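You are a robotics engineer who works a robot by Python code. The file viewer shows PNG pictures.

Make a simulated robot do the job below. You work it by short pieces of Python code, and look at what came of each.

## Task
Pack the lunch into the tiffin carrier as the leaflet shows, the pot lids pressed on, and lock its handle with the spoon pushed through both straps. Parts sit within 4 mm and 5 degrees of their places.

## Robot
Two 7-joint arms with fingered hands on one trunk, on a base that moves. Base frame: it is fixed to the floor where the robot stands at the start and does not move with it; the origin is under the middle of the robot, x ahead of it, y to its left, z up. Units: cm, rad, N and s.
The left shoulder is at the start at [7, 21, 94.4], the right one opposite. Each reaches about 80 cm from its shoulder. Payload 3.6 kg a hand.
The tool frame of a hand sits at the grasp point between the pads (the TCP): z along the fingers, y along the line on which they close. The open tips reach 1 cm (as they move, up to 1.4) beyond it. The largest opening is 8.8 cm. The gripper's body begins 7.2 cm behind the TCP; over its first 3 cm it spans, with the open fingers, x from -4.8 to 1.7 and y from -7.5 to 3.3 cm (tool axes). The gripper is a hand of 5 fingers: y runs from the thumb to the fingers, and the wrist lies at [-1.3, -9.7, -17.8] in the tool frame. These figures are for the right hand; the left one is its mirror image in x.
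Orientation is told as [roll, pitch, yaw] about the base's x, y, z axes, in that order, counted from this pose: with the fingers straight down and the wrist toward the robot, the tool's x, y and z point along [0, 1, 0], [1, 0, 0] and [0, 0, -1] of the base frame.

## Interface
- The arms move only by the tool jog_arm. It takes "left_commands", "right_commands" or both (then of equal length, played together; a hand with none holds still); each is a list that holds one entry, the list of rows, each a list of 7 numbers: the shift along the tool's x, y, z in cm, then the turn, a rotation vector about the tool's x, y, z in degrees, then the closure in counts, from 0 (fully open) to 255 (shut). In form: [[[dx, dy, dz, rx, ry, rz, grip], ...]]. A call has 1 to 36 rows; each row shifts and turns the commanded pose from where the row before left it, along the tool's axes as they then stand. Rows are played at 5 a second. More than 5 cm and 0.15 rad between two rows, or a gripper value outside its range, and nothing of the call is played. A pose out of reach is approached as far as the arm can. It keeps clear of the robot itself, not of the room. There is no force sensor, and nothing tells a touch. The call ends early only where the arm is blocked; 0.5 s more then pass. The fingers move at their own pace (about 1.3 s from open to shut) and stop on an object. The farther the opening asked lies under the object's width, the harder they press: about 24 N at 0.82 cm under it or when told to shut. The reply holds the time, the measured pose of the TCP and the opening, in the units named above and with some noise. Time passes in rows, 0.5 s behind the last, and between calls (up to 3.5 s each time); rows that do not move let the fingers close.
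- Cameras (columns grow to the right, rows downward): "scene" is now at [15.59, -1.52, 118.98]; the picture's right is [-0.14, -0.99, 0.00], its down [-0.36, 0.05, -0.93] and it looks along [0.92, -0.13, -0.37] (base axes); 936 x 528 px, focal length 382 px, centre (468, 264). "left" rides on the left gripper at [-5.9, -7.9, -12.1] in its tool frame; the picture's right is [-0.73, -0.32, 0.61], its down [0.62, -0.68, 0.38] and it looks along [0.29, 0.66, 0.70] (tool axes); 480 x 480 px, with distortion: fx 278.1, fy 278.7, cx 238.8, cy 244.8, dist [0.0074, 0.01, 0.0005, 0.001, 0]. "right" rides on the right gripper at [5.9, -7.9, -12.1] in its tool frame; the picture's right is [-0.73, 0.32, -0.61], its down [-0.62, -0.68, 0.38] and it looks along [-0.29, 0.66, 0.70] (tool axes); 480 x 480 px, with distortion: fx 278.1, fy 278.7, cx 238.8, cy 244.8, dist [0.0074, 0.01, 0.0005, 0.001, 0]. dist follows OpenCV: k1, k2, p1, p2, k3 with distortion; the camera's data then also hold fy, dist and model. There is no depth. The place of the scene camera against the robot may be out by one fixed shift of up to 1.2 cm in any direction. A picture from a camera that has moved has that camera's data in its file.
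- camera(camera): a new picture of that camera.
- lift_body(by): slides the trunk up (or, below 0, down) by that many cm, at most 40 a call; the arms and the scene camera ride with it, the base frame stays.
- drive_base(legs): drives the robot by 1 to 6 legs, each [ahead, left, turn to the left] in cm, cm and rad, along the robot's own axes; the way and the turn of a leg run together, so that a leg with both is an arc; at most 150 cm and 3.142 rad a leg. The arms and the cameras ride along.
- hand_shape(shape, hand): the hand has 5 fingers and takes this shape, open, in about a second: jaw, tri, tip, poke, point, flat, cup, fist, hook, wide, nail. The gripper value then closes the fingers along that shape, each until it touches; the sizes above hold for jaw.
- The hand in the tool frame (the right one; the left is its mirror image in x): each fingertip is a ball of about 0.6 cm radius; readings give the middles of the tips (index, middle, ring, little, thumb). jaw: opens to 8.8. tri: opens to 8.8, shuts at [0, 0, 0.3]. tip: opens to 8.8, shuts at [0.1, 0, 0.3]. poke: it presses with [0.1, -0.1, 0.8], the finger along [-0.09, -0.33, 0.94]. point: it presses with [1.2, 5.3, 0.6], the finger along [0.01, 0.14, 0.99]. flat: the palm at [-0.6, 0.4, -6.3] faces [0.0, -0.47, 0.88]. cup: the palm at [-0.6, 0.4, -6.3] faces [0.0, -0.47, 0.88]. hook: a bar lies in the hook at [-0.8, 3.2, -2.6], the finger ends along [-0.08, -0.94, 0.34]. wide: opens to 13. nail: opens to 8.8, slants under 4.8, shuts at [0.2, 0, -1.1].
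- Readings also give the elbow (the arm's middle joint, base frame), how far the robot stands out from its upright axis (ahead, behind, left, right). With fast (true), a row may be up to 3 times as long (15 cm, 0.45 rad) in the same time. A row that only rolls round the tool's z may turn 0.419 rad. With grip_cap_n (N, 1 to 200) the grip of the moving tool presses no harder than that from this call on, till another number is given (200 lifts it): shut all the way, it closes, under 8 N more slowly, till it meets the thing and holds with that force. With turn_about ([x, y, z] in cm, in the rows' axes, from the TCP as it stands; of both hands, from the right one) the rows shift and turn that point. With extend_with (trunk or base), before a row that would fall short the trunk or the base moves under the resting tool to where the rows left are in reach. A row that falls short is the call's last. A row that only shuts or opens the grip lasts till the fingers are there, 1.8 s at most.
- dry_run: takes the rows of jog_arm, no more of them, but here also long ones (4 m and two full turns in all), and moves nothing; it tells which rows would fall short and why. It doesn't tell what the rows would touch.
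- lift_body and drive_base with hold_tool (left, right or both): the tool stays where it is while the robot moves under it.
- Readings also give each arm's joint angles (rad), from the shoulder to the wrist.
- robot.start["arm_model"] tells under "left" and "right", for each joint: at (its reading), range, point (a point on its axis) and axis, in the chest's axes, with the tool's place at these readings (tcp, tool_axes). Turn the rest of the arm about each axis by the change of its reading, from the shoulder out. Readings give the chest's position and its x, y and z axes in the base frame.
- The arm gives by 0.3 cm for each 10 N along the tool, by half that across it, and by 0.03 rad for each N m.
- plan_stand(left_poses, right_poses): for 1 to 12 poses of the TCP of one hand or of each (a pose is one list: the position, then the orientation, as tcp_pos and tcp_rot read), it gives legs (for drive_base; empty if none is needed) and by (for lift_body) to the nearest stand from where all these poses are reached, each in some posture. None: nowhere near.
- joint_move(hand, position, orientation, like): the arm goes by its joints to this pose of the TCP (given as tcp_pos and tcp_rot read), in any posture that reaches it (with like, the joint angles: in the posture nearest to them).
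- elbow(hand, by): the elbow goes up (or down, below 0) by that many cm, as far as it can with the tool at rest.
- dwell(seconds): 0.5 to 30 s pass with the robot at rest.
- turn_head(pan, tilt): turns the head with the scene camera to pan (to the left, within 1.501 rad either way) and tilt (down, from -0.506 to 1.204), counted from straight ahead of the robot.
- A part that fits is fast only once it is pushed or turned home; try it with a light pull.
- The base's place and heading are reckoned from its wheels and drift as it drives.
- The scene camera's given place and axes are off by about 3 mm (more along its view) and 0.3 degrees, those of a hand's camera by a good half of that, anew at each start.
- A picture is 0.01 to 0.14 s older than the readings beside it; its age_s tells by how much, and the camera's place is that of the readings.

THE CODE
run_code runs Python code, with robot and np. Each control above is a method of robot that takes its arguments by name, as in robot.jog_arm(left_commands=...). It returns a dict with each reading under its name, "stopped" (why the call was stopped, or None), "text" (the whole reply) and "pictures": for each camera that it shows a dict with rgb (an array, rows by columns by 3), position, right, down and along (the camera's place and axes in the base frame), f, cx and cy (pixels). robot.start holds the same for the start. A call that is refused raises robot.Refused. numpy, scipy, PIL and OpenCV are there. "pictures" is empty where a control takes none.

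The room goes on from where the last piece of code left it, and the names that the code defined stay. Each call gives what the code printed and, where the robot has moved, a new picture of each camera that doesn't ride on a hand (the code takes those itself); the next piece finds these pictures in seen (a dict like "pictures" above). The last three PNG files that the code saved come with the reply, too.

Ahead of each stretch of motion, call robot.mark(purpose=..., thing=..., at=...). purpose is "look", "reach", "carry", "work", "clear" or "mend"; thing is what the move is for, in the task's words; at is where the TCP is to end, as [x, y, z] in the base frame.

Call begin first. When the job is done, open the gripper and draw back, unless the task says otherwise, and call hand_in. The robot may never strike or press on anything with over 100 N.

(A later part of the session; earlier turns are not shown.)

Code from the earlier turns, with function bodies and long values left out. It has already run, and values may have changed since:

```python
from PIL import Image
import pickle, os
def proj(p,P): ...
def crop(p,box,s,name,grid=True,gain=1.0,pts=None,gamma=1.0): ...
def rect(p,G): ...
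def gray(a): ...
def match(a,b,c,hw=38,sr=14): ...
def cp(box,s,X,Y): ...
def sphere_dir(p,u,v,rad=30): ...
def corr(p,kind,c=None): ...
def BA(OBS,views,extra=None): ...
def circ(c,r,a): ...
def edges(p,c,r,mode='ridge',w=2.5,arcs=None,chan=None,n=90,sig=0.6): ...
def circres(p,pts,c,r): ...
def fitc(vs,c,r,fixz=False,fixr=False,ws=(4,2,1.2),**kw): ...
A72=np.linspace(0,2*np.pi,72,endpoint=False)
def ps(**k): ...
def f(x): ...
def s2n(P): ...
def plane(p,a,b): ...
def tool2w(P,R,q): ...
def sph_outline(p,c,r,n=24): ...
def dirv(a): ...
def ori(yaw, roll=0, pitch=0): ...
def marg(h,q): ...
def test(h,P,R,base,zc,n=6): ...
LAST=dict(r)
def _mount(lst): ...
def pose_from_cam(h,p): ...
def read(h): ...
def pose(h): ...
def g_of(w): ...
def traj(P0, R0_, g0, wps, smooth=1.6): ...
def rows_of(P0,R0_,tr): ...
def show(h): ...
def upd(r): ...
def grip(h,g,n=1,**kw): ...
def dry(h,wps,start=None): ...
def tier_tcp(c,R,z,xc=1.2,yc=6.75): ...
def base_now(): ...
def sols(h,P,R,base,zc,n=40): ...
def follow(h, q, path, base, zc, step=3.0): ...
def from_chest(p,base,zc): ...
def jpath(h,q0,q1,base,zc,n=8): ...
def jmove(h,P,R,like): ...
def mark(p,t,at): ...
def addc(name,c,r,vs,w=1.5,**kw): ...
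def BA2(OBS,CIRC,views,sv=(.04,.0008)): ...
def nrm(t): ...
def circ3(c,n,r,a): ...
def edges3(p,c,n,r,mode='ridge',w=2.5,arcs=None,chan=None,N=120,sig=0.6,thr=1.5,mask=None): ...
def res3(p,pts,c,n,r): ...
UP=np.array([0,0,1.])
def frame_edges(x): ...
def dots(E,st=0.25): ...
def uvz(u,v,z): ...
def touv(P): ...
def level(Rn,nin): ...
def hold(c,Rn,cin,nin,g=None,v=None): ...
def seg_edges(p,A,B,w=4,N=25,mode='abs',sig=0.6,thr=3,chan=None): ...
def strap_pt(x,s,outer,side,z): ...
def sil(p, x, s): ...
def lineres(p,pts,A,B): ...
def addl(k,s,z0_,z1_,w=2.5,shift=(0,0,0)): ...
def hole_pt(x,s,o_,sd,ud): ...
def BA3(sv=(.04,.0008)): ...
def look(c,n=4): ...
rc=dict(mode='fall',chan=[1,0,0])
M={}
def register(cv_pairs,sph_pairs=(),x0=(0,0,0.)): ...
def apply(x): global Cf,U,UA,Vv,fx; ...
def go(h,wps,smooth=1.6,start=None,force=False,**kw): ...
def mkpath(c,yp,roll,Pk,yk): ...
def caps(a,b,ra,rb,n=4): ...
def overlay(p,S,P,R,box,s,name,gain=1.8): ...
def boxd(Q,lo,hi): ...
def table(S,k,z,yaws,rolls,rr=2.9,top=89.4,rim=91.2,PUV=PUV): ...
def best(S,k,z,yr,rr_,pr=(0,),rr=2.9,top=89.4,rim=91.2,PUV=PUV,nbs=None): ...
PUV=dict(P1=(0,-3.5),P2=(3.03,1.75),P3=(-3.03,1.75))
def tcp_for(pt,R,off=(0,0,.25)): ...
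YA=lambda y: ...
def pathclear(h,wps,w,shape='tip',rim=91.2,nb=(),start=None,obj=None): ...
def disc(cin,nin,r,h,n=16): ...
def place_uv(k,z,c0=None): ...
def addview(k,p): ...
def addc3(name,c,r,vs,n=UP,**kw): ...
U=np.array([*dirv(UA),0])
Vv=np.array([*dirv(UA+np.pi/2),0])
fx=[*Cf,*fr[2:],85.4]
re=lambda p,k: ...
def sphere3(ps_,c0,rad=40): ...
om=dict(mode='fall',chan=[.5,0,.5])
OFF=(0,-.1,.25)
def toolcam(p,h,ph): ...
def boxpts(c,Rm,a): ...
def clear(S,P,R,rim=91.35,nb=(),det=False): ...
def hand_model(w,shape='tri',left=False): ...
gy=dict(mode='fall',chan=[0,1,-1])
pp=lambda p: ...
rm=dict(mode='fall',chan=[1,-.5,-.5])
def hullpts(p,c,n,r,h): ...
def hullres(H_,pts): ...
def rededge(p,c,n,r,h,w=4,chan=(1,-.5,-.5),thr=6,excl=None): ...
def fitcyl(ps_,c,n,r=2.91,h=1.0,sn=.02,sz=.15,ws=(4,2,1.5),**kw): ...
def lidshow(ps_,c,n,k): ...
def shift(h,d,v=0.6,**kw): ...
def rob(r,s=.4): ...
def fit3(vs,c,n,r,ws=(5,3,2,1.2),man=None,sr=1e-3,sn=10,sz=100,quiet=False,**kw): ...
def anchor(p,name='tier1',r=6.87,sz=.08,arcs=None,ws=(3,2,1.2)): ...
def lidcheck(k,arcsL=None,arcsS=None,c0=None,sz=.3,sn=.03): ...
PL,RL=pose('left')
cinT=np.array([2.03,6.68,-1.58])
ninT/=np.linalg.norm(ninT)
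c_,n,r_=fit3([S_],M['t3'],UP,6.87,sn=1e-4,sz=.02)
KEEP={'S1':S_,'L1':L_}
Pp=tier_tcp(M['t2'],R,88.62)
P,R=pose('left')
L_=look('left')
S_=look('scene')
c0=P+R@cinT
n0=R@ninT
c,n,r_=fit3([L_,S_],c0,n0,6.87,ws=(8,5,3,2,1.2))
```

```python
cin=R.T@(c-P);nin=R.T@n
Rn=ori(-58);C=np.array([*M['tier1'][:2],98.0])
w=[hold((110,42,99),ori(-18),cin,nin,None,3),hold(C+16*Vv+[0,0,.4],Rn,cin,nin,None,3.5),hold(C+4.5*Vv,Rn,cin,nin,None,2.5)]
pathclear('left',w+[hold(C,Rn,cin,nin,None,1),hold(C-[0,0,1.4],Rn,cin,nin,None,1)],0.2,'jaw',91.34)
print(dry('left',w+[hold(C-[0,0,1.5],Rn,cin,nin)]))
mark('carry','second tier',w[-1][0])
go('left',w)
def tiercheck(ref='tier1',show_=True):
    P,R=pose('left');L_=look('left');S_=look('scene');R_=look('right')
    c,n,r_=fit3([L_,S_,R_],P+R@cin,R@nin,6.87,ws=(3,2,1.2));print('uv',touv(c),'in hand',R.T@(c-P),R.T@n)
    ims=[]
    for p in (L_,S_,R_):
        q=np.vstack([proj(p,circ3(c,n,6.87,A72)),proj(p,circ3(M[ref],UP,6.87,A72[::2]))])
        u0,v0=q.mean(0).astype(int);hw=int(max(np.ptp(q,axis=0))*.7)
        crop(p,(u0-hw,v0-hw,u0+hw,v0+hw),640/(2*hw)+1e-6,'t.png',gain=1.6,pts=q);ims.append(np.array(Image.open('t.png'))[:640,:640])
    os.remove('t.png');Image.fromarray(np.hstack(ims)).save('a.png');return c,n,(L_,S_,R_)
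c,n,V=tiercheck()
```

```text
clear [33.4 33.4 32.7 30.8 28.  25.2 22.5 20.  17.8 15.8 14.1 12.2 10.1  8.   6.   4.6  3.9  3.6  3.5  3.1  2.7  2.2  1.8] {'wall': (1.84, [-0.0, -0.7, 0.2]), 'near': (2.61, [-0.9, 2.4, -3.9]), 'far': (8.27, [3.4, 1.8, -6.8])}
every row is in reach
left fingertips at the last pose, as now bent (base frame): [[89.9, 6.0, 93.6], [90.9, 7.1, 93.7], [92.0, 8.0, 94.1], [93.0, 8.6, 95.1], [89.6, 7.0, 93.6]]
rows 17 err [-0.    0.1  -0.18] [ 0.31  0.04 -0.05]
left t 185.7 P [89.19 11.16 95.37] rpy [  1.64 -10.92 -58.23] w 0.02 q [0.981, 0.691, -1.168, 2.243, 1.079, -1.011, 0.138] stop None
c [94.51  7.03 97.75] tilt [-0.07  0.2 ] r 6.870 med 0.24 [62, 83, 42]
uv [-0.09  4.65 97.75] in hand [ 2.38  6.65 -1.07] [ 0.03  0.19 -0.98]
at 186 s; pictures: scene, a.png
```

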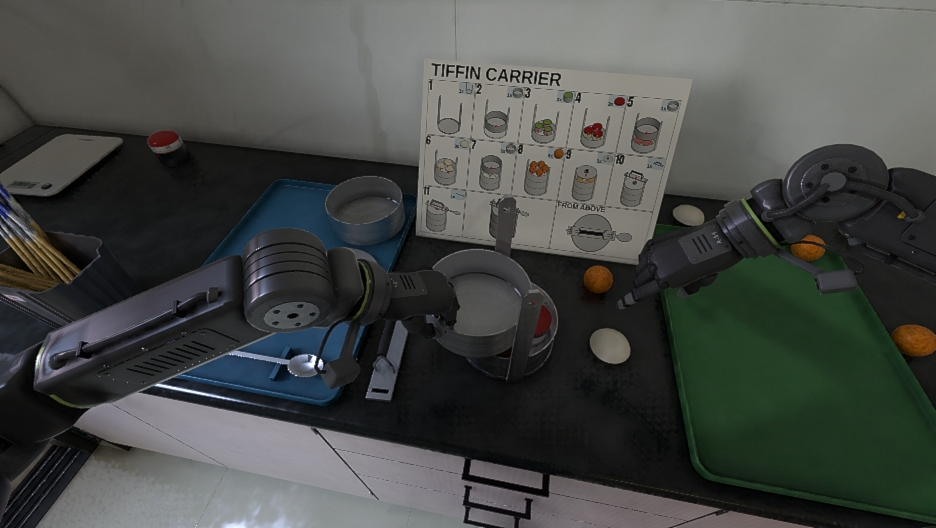

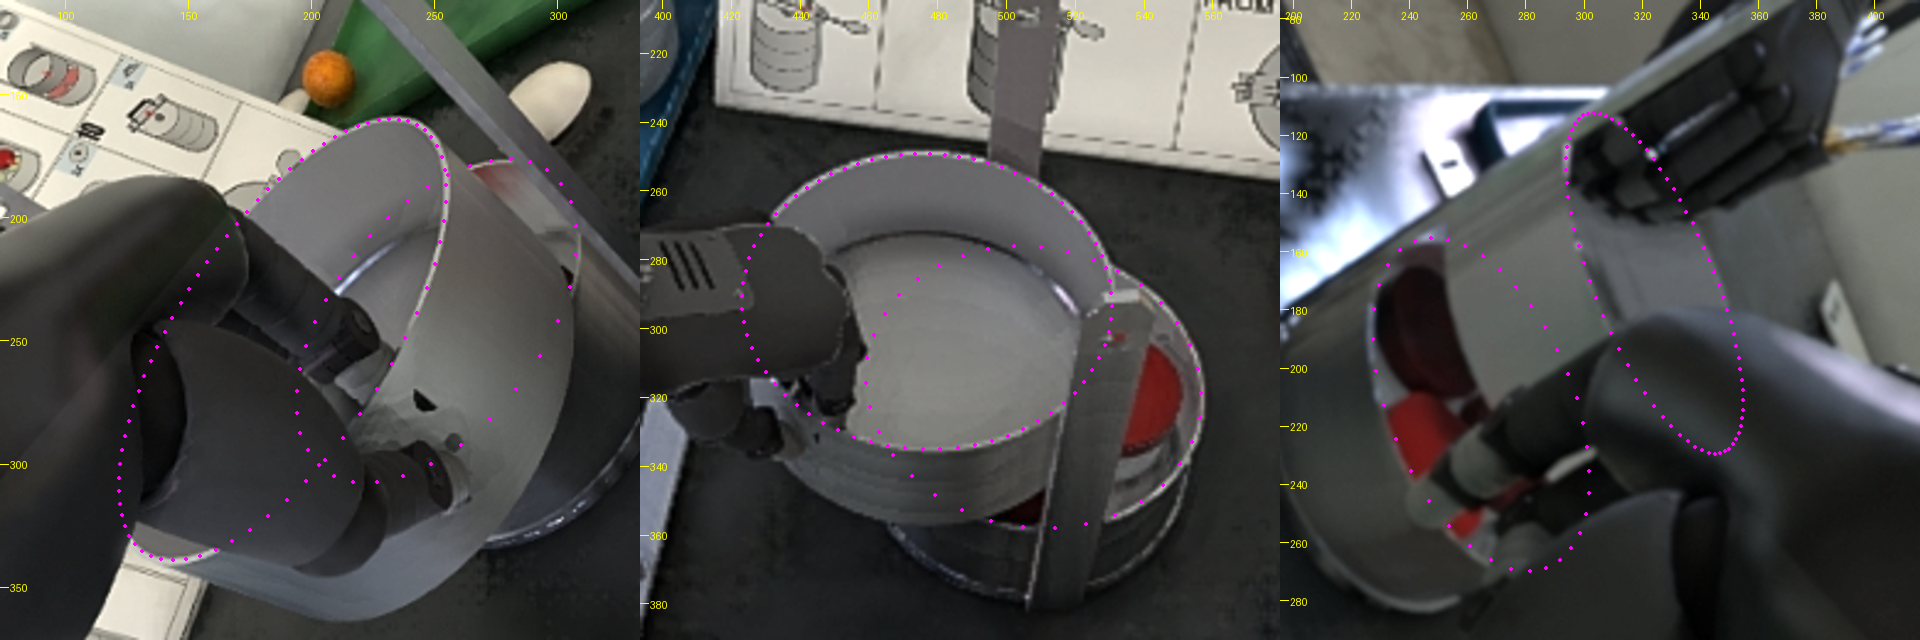

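```python
P,R=pose('left');cu=touv(c)
d=(-0.06-cu[0])*U+(0.13-cu[1])*Vv+[0,0,.05]
mark('carry','second tier',P+d)
go('left',[(P+d,R,None,1.0)],start=(P,R))
c,n,V=tiercheck()
for p in V: anchor(p)
R_=V[2];crop(R_,(200,120,330,290),6,'b.png',gain=1.8,pts=np.vstack([proj(R_,circ3(c-n*5.3,n,7.0,A72)),proj(R_,circ3(M['tier1'],UP,6.87,A72[::2]))]))
```

```text
rows 7 err [ 0.06 -0.1   0.09] [-0.19 -0.05  0.06]
left t 187.6 P [90.3   6.66 95.51] rpy [  1.58 -11.11 -58.15] w 0.02 q [0.997, 0.532, -1.201, 2.182, 0.981, -1.065, 0.223] stop None
c [95.55  2.62 97.91] tilt [-0.57 -0.11] r 6.870 med 0.23 [30, 85, 38]
uv [-0.08  0.12 97.91] in hand [ 2.36  6.55 -1.1 ] [ 0.02  0.19 -0.98]
anchor [-0.02  0.03  0.01] anchor [ 0.03 -0.    0.01] anchor [-0.06  0.22  0.  ]
at 188 s; pictures: scene, a.png, b.png
```

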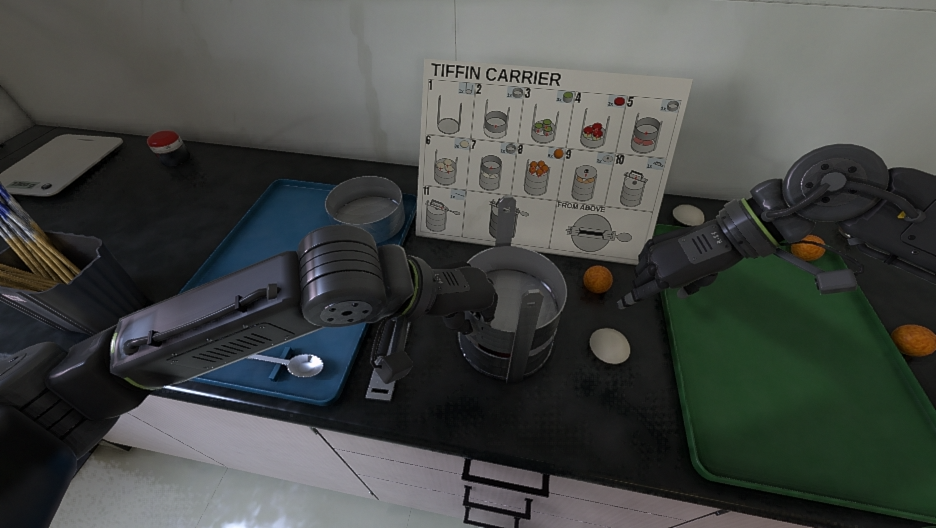

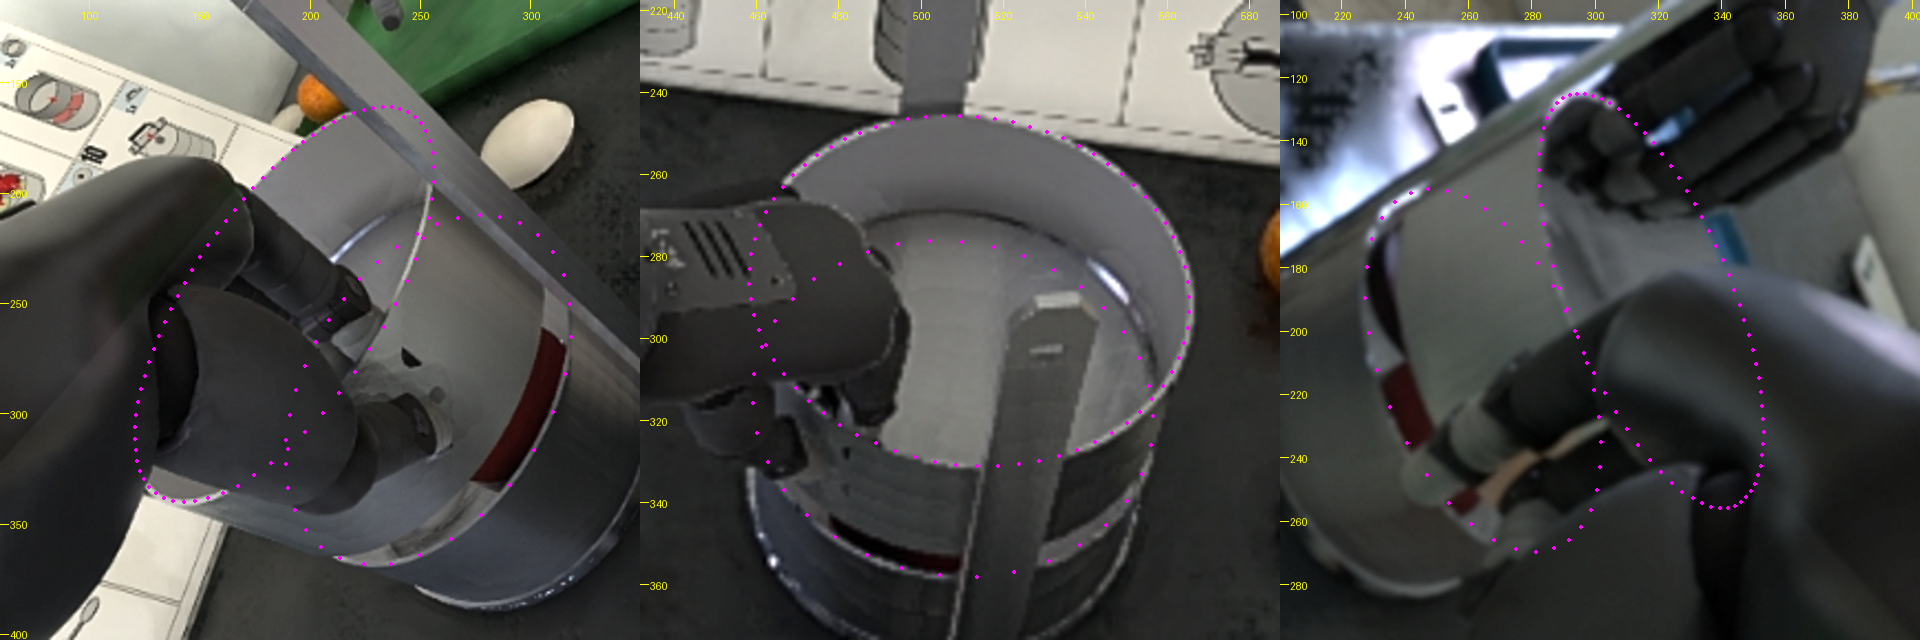

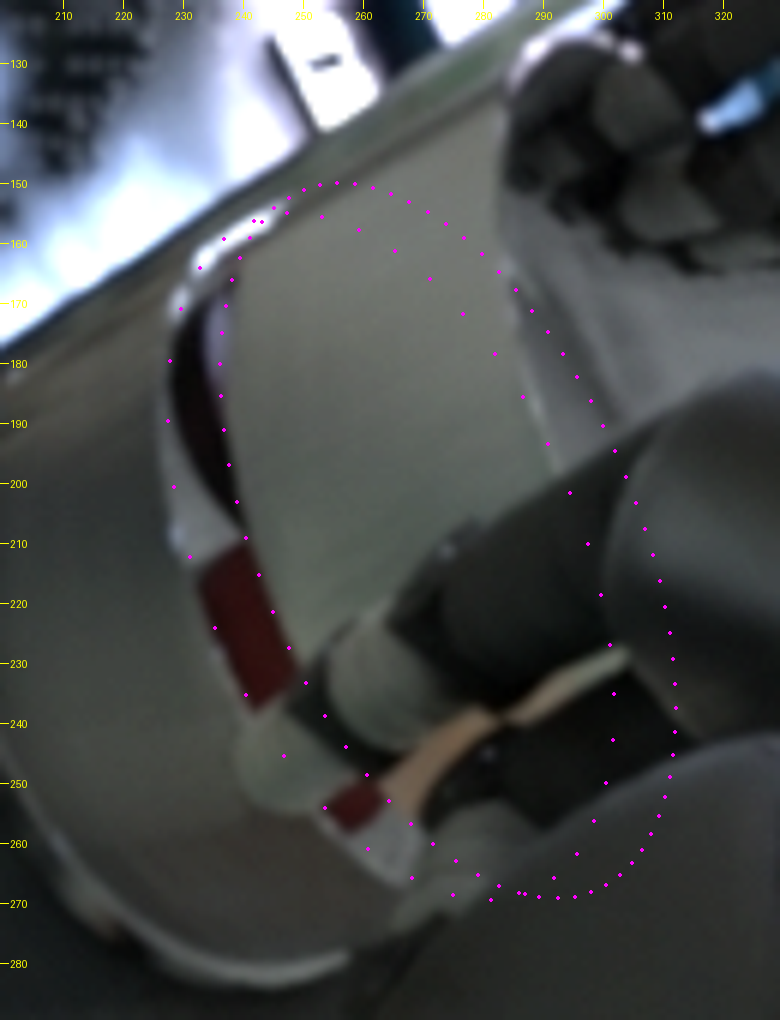

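```python
P,R=pose('left')
d=-0.07*U+[0,0,-1.45]
mark('carry','second tier',P+d)
go('left',[(P+d*[1,1,.4],R,None,.7),(P+d,R,None,.4)],start=(P,R))
c,n,V=tiercheck()
R_=V[2];crop(R_,(200,120,330,290),5,'b.png',gain=1.8)
crop(V[0],(160,180,350,400),4,'c.png',gain=1.8)
```

```text
rows 5 err [-0.22 -0.17  0.08] [-0.06 -0.09 -0.09]
left t 188.9 P [90.01  6.48 94.14] rpy [  1.62 -11.2  -58.25] w 0.02 q [0.969, 0.538, -1.218, 2.173, 0.951, -1.04, 0.211] stop None
c [95.31  2.53 96.62] tilt [-0.74  0.02] r 6.870 med 0.22 [33, 85, 39]
uv [-0.33  0.09 96.62] in hand [ 2.46  6.51 -1.17] [ 0.02  0.19 -0.98]
at 189 s; pictures: scene, a.png, b.png, c.png
```

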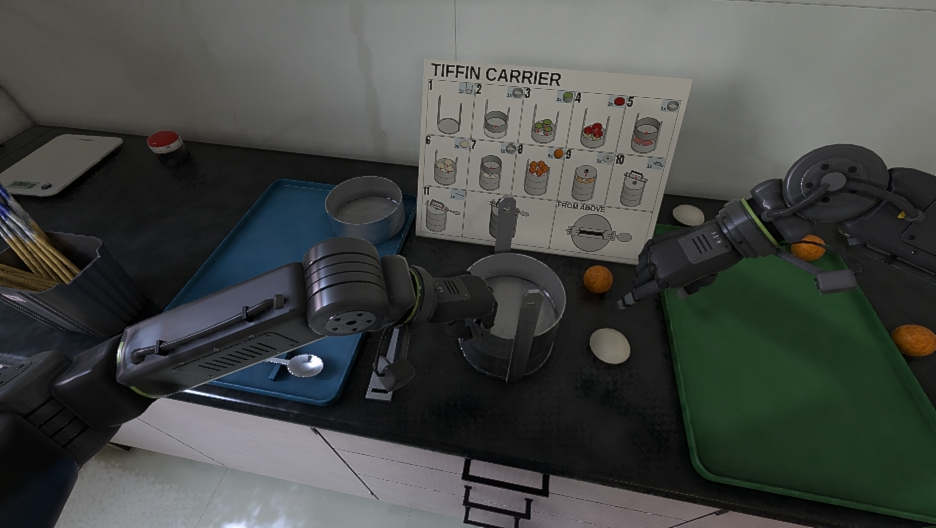

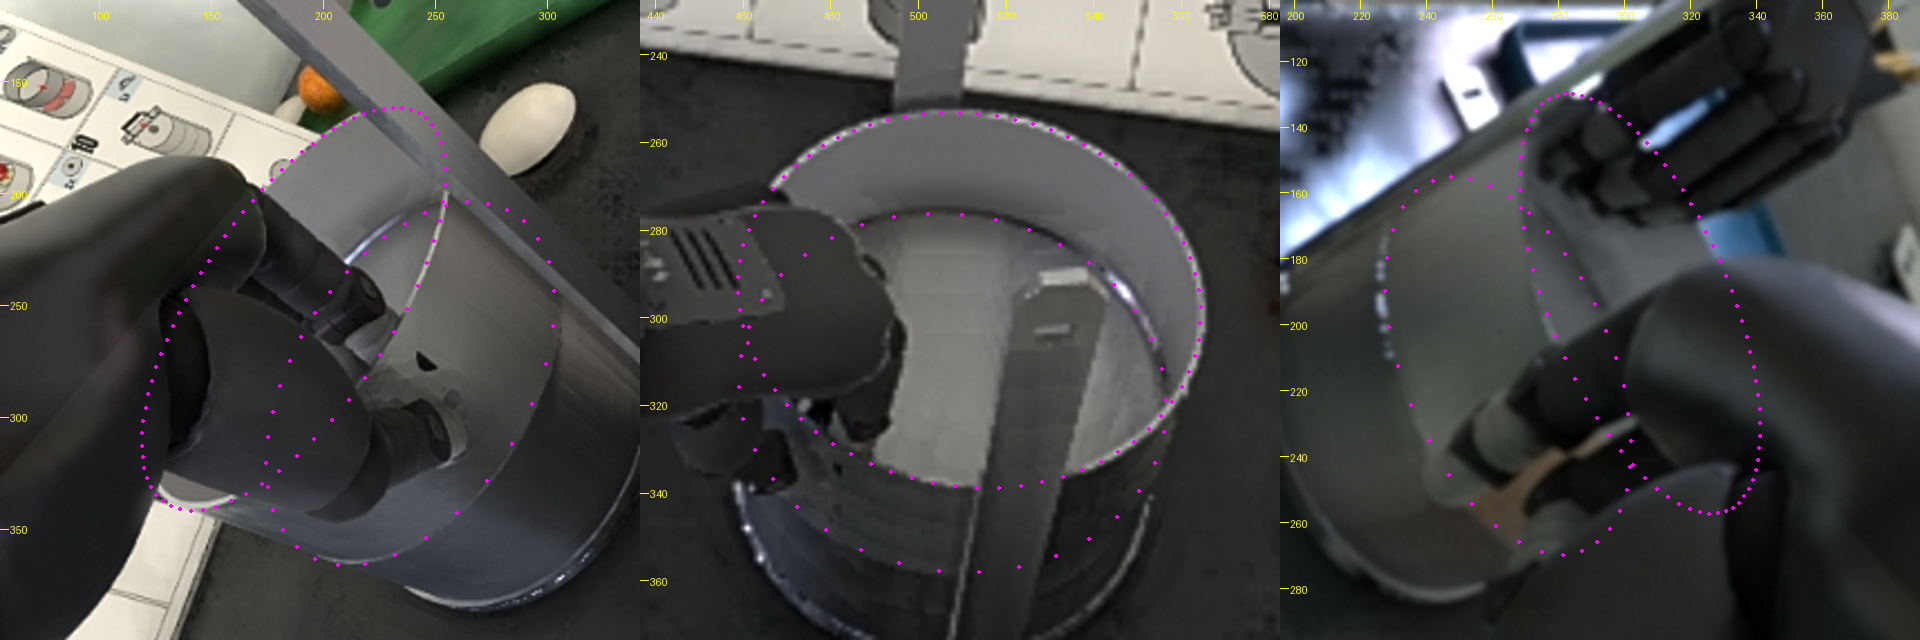

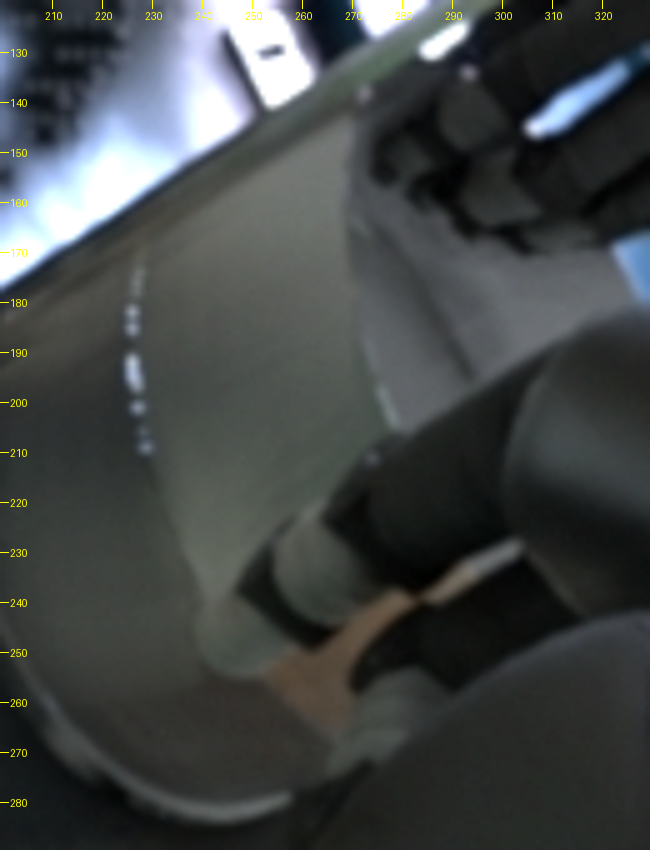

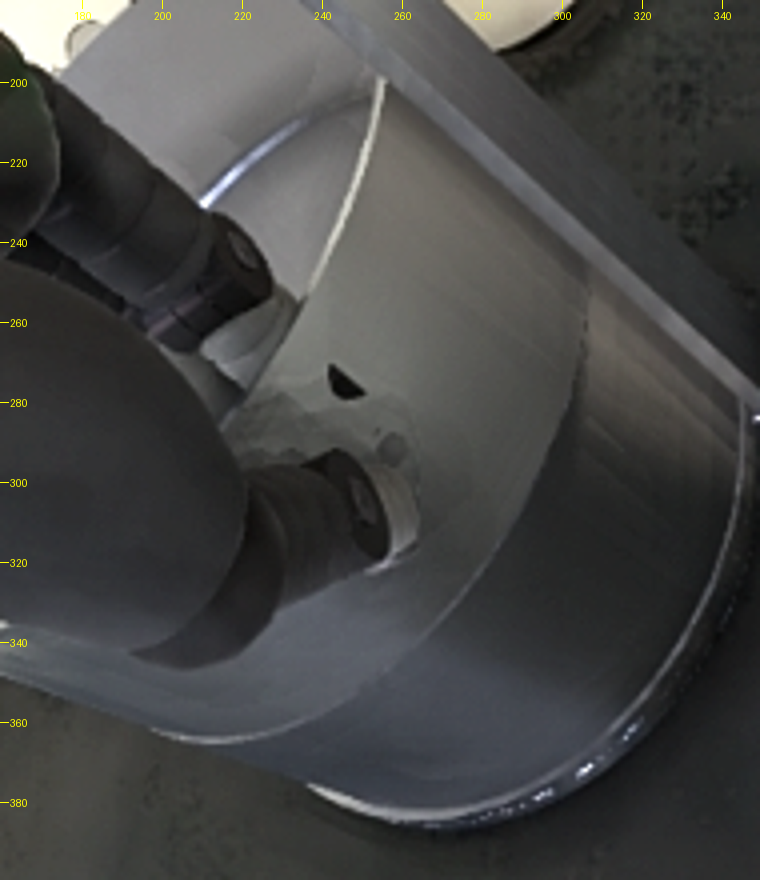

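```python
P,R=pose('left')
mark('clear','second tier',(93,27,108))
grip('left',g_of(3.0))
w=[(P+[0,0,5],R,None,1.8),(P+[0,6,8],ori(-52,0,8),None,3.5),((93,27,108),ori(-38,0,5),None,4)]
pathclear('left',w,3.0,'jaw',96.6)
go('left',w)
L_=look('left');S_=look('scene');R_=look('right')
c,n,r_=fit3([L_,S_,R_],np.array([95.4,2.55,96.6]),UP,6.87,ws=(3,2,1.2));print(touv(c));M['tier2']=c
print(fx)
crop(L_,(0,0,480,480),2,'b.png',gain=1.3,pts=proj(L_,circ3(c,n,6.87,A72)))
crop(S_,(430,180,650,400),4.5,'a.png',gain=1.5,pts=proj(S_,circ3(c,n,6.87,A72)))
```

```text
w 2.87 [[-0.52, 2.04, 0.43], [0.89, 2.11, 0.39], [2.34, 2.06, 0.01], [3.59, 2.26, -0.99], [0.01, -2.14, 0.22]] None
clear [ 0.7  0.9  1.1  2.5  3.7  5.6  8.1 11.2 14.5 17.5 18.6] {'wall': (0.71, [-0.8, 2.3, -1.0]), 'near': (2.38, [-0.8, 3.2, -2.8]), 'far': (7.99, [3.6, 2.1, -1.2])}
rows 11 err [-0.04 -0.06 -0.12] [-0.12  0.11  0.04]
left t 193.9 P [ 92.96  26.94 107.88] rpy [ -0.17  -4.99 -37.94] w 2.88 q [1.333, 0.983, -1.033, 2.1, 1.515, -1.203, 0.162] stop None
c [95.49  2.53 96.4 ] tilt [-0.11 -0.14] r 6.870 med 0.23 [97, 114, 60]
[-0.16  0.04 96.4 ]
[np.float64(95.65369504696498), np.float64(2.522849399727748), np.float64(0.22966207562730614), np.float64(7.245335604129998), np.float64(0.3855549450268149), np.float64(2.1664502955616927), np.float64(106.2), np.float64(104.24001558976806), np.float64(0.8025987564778544), np.float64(0.8680050737490277), 85.4]
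at 194 s; pictures: scene, b.png, a.png
```

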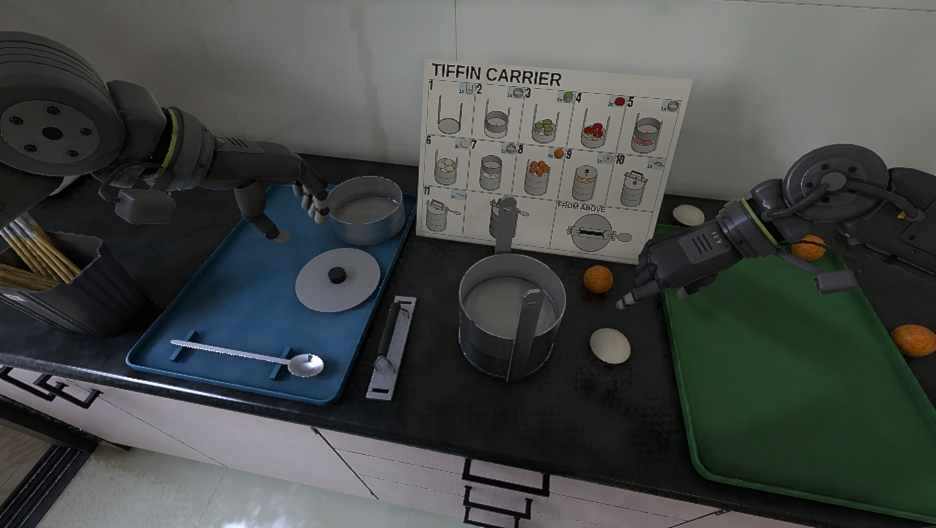

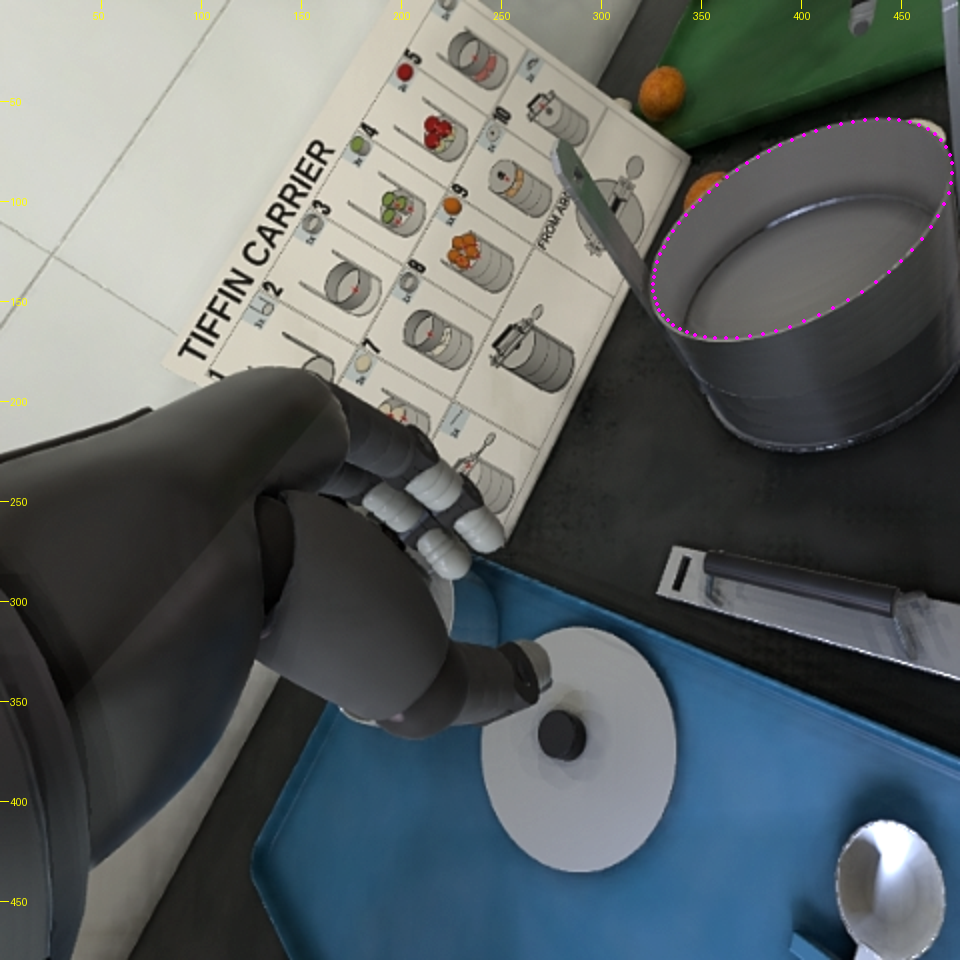

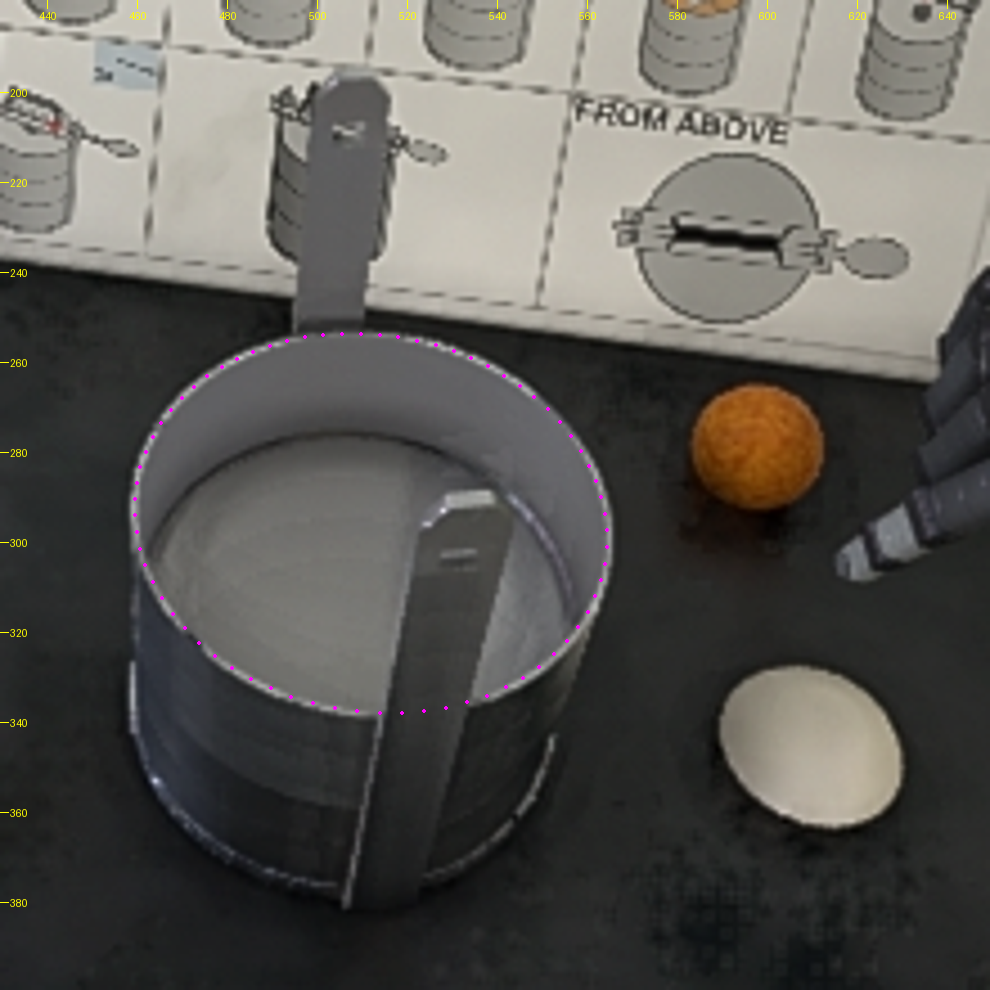

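```python
T2=touv(M['tier2'])[:2];TC0=T2.copy();RIM2=96.4;FL2=91.53
S=hand_model(6.0,'tip');print(len(S))
def scan(k,nbs,z=FL2+.68,yaws=range(-180,180,6),rolls=range(-50,51,5),rim=RIM2,S=S,PUV=PUV,T=T2,rr=2.9,top=FL2+1.3):
    nb=[(*(np.array(PUV[j])+T),rr,top) for j in nbs];out={}
    for y in yaws:
        for ro in rolls:
            R=ori(YA(y),ro);Pn=tcp_for(uvz(*(np.array(PUV[k])+T),z),R,OFF)
            d=clear(S,Pn,R,rim,nb,True);out[y,ro]=min([d['wall'][0]+.3]+[v[0] for j,v in d.items() if j!='wall'])
    return out
SC={}
for k in PUV:
    SC[k]=o=scan(k,[j for j in PUV if j!=k])
    print(k,'     '+' '.join('%4d'%r for r in range(-50,51,5)))
    for y in range(-180,180,6):
        row=[o[y,r] for r in range(-50,51,5)]
        if max(row)>0.1:print('%6d '%y+' '.join('%4.1f'%x if x>-.05 else '   .' for x in row))
```

```text
156
P1       -50  -45  -40  -35  -30  -25  -20  -15  -10   -5    0    5   10   15   20   25   30   35   40   45   50
  -180    .    .    .    .    .    .    .    .  0.1    .    .    .    .    .    .    .    .    .    .    .    .
   -12    .    .  0.0  0.2    .    .    .    .    .    .    .    .    .    .    .    .    .    .    .    .    .
    -6 -0.0  0.1  0.3    .    .    .    .    .    .    .    .    .    .    .    .    .    .    .    .    .    .
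     0    .  0.1    .    .    .    .    .    .    .    .    .    .    .    .    .    .    .    .    .    .    .
   168    .    .    .    .    .    .    .    .  0.0  0.2    .    .    .    .    .    .    .    .    .    .    .
   174    .    .    .    .    .    .    . -0.0  0.2    .    .    .    .    .    .    .    .    .    .    .    .
P2       -50  -45  -40  -35  -30  -25  -20  -15  -10   -5    0    5   10   15   20   25   30   35   40   45   50
   -84    .    .    .    .    .    .    .    .    .    .  0.0  0.1  0.2  0.2  0.2  0.1  0.1 -0.0    .    .    .
   -78    .    .    .    .    .    .    .    .    .  0.0  0.2  0.3  0.4  0.5  0.6  0.5  0.3  0.1    .    .    .
   -72    .    .    .    .    .    .    .    .  0.0  0.2  0.5  0.6  0.7  0.7  0.8  0.8  0.4    .    .    .    .
   -66    .    .    .    .    .    .    . -0.0  0.2  0.5  0.7  0.8  0.9  1.0  0.9  0.1    .    .    .    .    .
   -60    .    .    .    .    .    .    .    .  0.1  0.3  0.5  0.7  0.9  1.0  0.1    .    .    .    .    .    .
   -54    .    .    .    .    .    .    .    .    .  0.1  0.2  0.4  0.6  0.1    .    .    .    .    .    .    .
   -48    .    .    .    .    .    .    .    .    .    .  0.0  0.2  0.3    .    .    .    .    .    .    .    .
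   102    .    .    . -0.0  0.0  0.1  0.2  0.3  0.3    .    .    .    .    .    .    .    .    .    .    .    .
   108    .    .  0.0  0.2  0.3  0.5  0.6  0.6  0.4    .    .    .    .    .    .    .    .    .    .    .    .
   114 -0.0  0.1  0.3  0.5  0.6  0.8  0.9  0.8  0.2    .    .    .    .    .    .    .    .    .    .    .    .
   120    .  0.1  0.3  0.5  0.7  0.9  1.0  0.7    .    .    .    .    .    .    .    .    .    .    .    .    .
   126    .    .  0.1  0.2  0.4  0.5  0.6  0.3    .    .    .    .    .    .    .    .    .    .    .    .    .
   132    .    .    .    .  0.0  0.1  0.2    .    .    .    .    .    .    .    .    .    .    .    .    .    .
P3       -50  -45  -40  -35  -30  -25  -20  -15  -10   -5    0    5   10   15   20   25   30   35   40   45   50
  -132    .    .    .    .    .    .    .  0.3 -0.0    .    .    .    .    .    .    .    .    .    .    .    .
  -126    .    .    .    .    .    .  0.7  0.3    .    .    .    .    .    .    .    .    .    .    .    .    .
  -120    .    .    .    .    .  0.7  0.8  0.4    .    .    .    .    .    .    .    .    .    .    .    .    .
  -114    .    .    .  0.2  0.4  0.5  0.6  0.3    .    .    .    .    .    .    .    .    .    .    .    .    .
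  -108    .    .    .    .  0.0  0.1  0.2  0.3    .    .    .    .    .    .    .    .    .    .    .    .    .
    36    .    .    .    .    .    .    .    .    .    .    .    .    .  0.2  0.2  0.1  0.1 -0.0    .    .    .
    42    .    .    .    .    .    .    .    .    .    .    .    .  0.4  0.5  0.6  0.5  0.3  0.1    .    .    .
    48    .    .    .    .    .    .    .    .    .    .    .    .  0.7  0.8  0.8  0.8  0.5  0.1    .    .    .
    54    .    .    .    .    .    .    .    .    .    .    .  0.4  0.9  1.0  1.1  0.8  0.5  0.1    .    .    .
    60    .    .    .    .    .    .    .    .    .    .    .  0.7  0.9  1.1  1.1  0.8  0.5  0.1    .    .    .
    66    .    .    .    .    .    .    .    .    .    .  0.2  0.4  0.6  0.8  0.9  0.8  0.5  0.1    .    .    .
    72    .    .    .    .    .    .    .    .    .    .  0.0  0.2  0.3  0.5  0.6  0.5  0.3  0.1    .    .    .
    78    .    .    .    .    .    .    .    .    .    .    . -0.0  0.1  0.3  0.2  0.1  0.0 -0.0    .    .    .
at 194 s; pictures: none, as the robot has not moved
```

```python
def det(k,y,ro,pi,left=False,w=6.0,z=FL2+.68,nbs=(),rim=RIM2):
    nb=[(*(np.array(PUV[j])+T2),2.9,FL2+1.3) for j in nbs];R=ori(YA(y),ro,pi);Pn=tcp_for(uvz(*(np.array(PUV[k])+T2),z),R,OFF)
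    return clear(hand_model(w,'tip',left),Pn,R,rim,nb,True)
for a in ((8,8,0),(4,0,4),(0,-10,4),(0,-20,0),(-6,-30,0),(0,0,10)):print(a,det('P1',*a))
o=scan('P1',[],S=hand_model(6.0,'tip',True),yaws=range(-42,43,6))
print('     '+' '.join('%4d'%r for r in range(-50,51,5)))
for y in range(-42,43,6):
    print('%4d '%y+' '.join('%4.1f'%x if x>-.05 else '   .' for x in [o[y,r] for r in range(-50,51,5)]))
for a in ((0,-10,0),(0,-20,0),(6,-10,0),(0,0,0),(0,0,4),(0,-10,4)):print(a,det('P1',*a,left=True))
```

```text
(8, 8, 0) {'wall': (-0.79, [-2.6, 1.9, -4.3]), 'near': (0.34, [6.2, -8.9, -13.1]), 'far': (2.97, [0.6, 4.0, -2.8])}
(4, 0, 4) {'wall': (-0.28, [-3.6, -0.2, -4.2]), 'near': (-0.23, [3.0, -6.9, -12.5]), 'far': (3.11, [0.6, 4.0, -2.8])}
(0, -10, 4) {'wall': (0.32, [-3.9, 0.9, -4.2]), 'near': (-1.05, [-1.3, -9.7, -17.8]), 'far': (2.96, [0.6, 4.0, -2.8])}
(0, -20, 0) {'wall': (0.94, [-4.0, 1.4, -4.2]), 'near': (-1.76, [-1.3, -9.7, -17.8]), 'far': (2.63, [0.6, 4.0, -2.8])}
(-6, -30, 0) {'wall': (0.88, [0.1, 3.6, 0.3]), 'near': (-0.99, [-3.7, -7.7, -13.1]), 'far': (2.44, [0.6, 4.0, -2.8])}
(0, 0, 10) {'wall': (-0.33, [-3.6, -0.2, -4.2]), 'near': (0.09, [1.4, -5.8, -12.6]), 'far': (3.5, [0.6, 4.0, -2.8])}
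      -50  -45  -40  -35  -30  -25  -20  -15  -10   -5    0    5   10   15   20   25   30   35   40   45   50
 -42    .    .    .    .    .    .    .    .    .    .    .    .    .    .    .    .    .    .    .    .    .
 -36    .    .    .    .    .    .    .    .    .    .    .    .    .    .    .    .    .    .    .    .    .
 -30    .    .  0.1  0.1    .    .    .    .    .    .    .    .    .    .    .    .    .    .    .    .    .
 -24    .    .  0.2 -0.0    .    .    .    .    .    .    .    .    .    .    .    .    .    .    .    .    .
 -18    .    .  0.2    .    .    .    .    .    .    .    .    .    .    .    .    .    .    .    .    .    .
 -12    .    .    .    .    .    .    .    .    .    .    .    .    .    .    .    .    .    .    .    .    .
  -6    .    .    .    .    .    .    .    .    .    .    .    .    .    .    .    .    .    .    .    .    .
   0    .    .    .    .    .    .    .    .    .    .    .    .  0.0    .    .    .    .    .    .    .    .
   6    .    .    .    .    .    .    .    .    .    .    .    .  0.2 -0.0    .    .    .    .    .    .    .
  12    .    .    .    .    .    .    .    .    .    .    .  0.2  0.0    .    .    .    .    .    .    .    .
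  18    .    .    .    .    .    .    .    .    .    .    .  0.0    .    .    .    .    .    .    .    .    .
  24    .    .    .    .    .    .    .    .    .    .  0.0    .    .    .    .    .    .    .    .    .    .
  30    .    .    .    .    .    .    .    .    .    .    .    .    .    .    .    .    .    .    .    .    .
  36    .    .    .    .    .    .    .    .    .    .    .    .    .    .    .    .    .    .    .    .    .
  42    .    .    .    .    .    .    .    .    .    .    .    .    .    .    .    .    .    .    .    .    .
(0, -10, 0) {'wall': (0.57, [-0.6, 4.0, -2.8]), 'near': (-1.65, [1.3, -9.7, -17.8]), 'far': (3.33, [-0.6, 4.0, -2.8])}
(0, -20, 0) {'wall': (0.87, [-0.4, 3.8, -1.0]), 'near': (-1.46, [1.3, -9.7, -17.8]), 'far': (3.04, [-0.6, 4.0, -2.8])}
(6, -10, 0) {'wall': (0.62, [-0.0, -4.0, -1.5]), 'near': (-1.42, [1.3, -9.7, -17.8]), 'far': (3.11, [-0.6, 4.0, -2.8])}
(0, 0, 0) {'wall': (0.2, [-0.6, 4.0, -2.8]), 'near': (-1.09, [1.3, -9.7, -17.8]), 'far': (3.67, [-0.6, 4.0, -2.8])}
(0, 0, 4) {'wall': (0.35, [-0.6, 4.0, -2.8]), 'near': (-0.93, [1.3, -9.7, -17.8]), 'far': (3.76, [-0.3, 3.8, -1.0])}
(0, -10, 4) {'wall': (0.77, [-0.6, 4.0, -2.8]), 'near': (-1.38, [1.3, -9.7, -17.8]), 'far': (3.49, [-0.6, 4.0, -2.8])}
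at 194 s; pictures: none, as the robot has not moved
```

```python
import itertools
res=[]
for left in (False,True):
  S=hand_model(5.9,'tip',left)
  for dx in (0,.4,.8):
    for dz in (0,.5):
      bb=(-9,)
      for y,ro,pi in itertools.product(range(-4,33,3),range(-6,31,3),(-4,0,4)):
        R=ori(YA(y),ro,pi);c=uvz(T2[0],T2[1]-3.42,FL2+.72+dz)+dx*ori(YA(y))[:,0]
        d=clear(S,tcp_for(c,R,OFF),R,RIM2,(),True);sc=min(d['wall'][0]+.25,d['near'][0])
        if sc>bb[0]:bb=(sc,y,ro,pi,d['wall'],d['near'])
      print('left' if left else 'right',dx,dz,bb)
```

```text
right 0 0 (0.3, 17, -6, 4, (0.05, [0.0, -3.8, -4.0]), (0.48, [2.2, -6.3, -12.3]))
right 0 0.5 (0.36, 14, -3, 4, (0.11, [0.0, -3.8, -4.0]), (0.41, [3.0, -6.9, -12.5]))
right 0.4 0 (0.35, 20, -6, 4, (0.1, [0.0, -3.8, -4.0]), (0.58, [2.2, -6.3, -12.3]))
right 0.4 0.5 (0.45999999999999996, 14, 0, 4, (0.21, [0.0, -3.8, -4.0]), (0.52, [3.0, -6.9, -12.5]))
right 0.8 0 (0.45, 26, -6, 0, (0.2, [0.0, -3.9, -1.5]), (0.47, [3.0, -6.9, -12.5]))
right 0.8 0.5 (0.52, 17, 0, 4, (0.27, [0.0, -3.8, -4.0]), (0.69, [3.0, -6.9, -12.5]))
left 0 0 (0.48, 11, 6, -4, (0.27, [-0.0, -3.8, -4.0]), (0.48, [3.7, -7.7, -13.1]))
left 0 0.5 (0.52, 11, 6, -4, (0.28, [-0.0, -3.9, -3.2]), (0.52, [3.7, -6.8, -11.9]))
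left 0.4 0 (0.62, 11, 9, -4, (0.37, [-0.0, -3.8, -4.0]), (0.77, [3.7, -6.8, -11.9]))
left 0.4 0.5 (0.6699999999999999, 11, 9, -4, (0.42, [-0.0, -3.9, -3.2]), (0.77, [3.7, -6.8, -11.9]))
left 0.8 0 (0.8, 8, 12, -4, (0.58, [-0.0, -3.8, -4.0]), (0.8, [3.7, -6.8, -11.9]))
left 0.8 0.5 (0.81, 11, 12, -4, (0.56, [-0.0, -3.9, -3.2]), (1.03, [3.7, -6.8, -11.9]))
at 194 s; pictures: none, as the robot has not moved
```

```python
R_=look('right');S_=look('scene')
c,n,r_=fit3([R_,S_,KEEP['L2']][:2],M['i1'],UP,2.92,sn=1e-4,sr=.1,ws=(3,2,1.2),mode='step' if False else rm.get('mode'),chan=(.33,.33,.33),thr=3);print(rm,om,gy,rc)
ims=[]
for p in (R_,S_,V[0]):
    q=proj(p,circ3(c,UP,r_,A72[::2]));u0,v0=q.mean(0).astype(int);hw=int(max(np.ptp(q,axis=0))*.8)
    crop(p,(u0-hw,v0-hw,u0+hw,v0+hw),600/(2*hw)+1e-6,'t.png',gain=1.2,pts=q);ims.append(np.array(Image.open('t.png'))[:600,:600])
os.remove('t.png');Image.fromarray(np.hstack(ims)).save('a.png')
Rg=ori(YA(15),-4,3);Rp=ori(YA(15),-4,4)
Pg=tcp_for([*c[:2],86.06],Rg,OFF);Pp=tcp_for(uvz(T2[0],T2[1]-3.42+.2,FL2+.95),Rp,OFF)
w=[(Pg+[0,0,5],Rg),(Pg,Rg),(Pg+[0,0,12],Rg),(Pp+[0,0,6]-U,Rp),(Pp,Rp)]
print(dry('right',w))
b,zc=base_now();qR=np.array(LAST['right_joint angles']);print(qR)
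for dz in (0,5,10):
    print(follow('right',qR,[(pose('right')[0]+[0,0,dz],pose('right')[1])]+w,b,zc+dz))
```

```text
c [ 95.18 -12.84  86.43] tilt [-0. -0.] r 2.934 med 0.10 [120, 120]
{'mode': 'fall', 'chan': [1, -0.5, -0.5]} {'mode': 'fall', 'chan': [0.5, 0, 0.5]} {'mode': 'fall', 'chan': [0, 1, -1]} {'mode': 'fall', 'chan': [1, 0, 0]}
right hand would fall short: row 1, 2, 3, 4, 5 (row 1: joint 6, 7 at its end (1 is at the shoulder); short by 1.7 cm and 0.401 rad; another posture of the arm reaches the last pose; with extend_with the robot looks for a place from which the rows are in reach)
right fingertips at the last pose, as now bent (base frame): [[100.0, 1.7, 92.6], [95.9, -1.0, 96.7], [96.3, -2.3, 97.4], [96.6, -3.2, 98.1], [92.5, -2.4, 92.2]]
[ 0.59  1.51 -0.65  2.1  -1.1   1.12  1.89]
(np.float64(16.4), np.float64(0.03), array([ 2.03,  1.03, -2.54,  2.01, -1.01,  0.16,  2.97]))
(np.float64(9.19), np.float64(0.03), array([-1.12,  2.54,  0.52,  2.35,  0.35, -0.97,  2.04]))
(np.float64(4.58), np.float64(0.03), array([-0.12,  0.12, -0.04,  2.23, -2.83,  1.38,  2.97]))
at 194 s; pictures: scene, a.png
```

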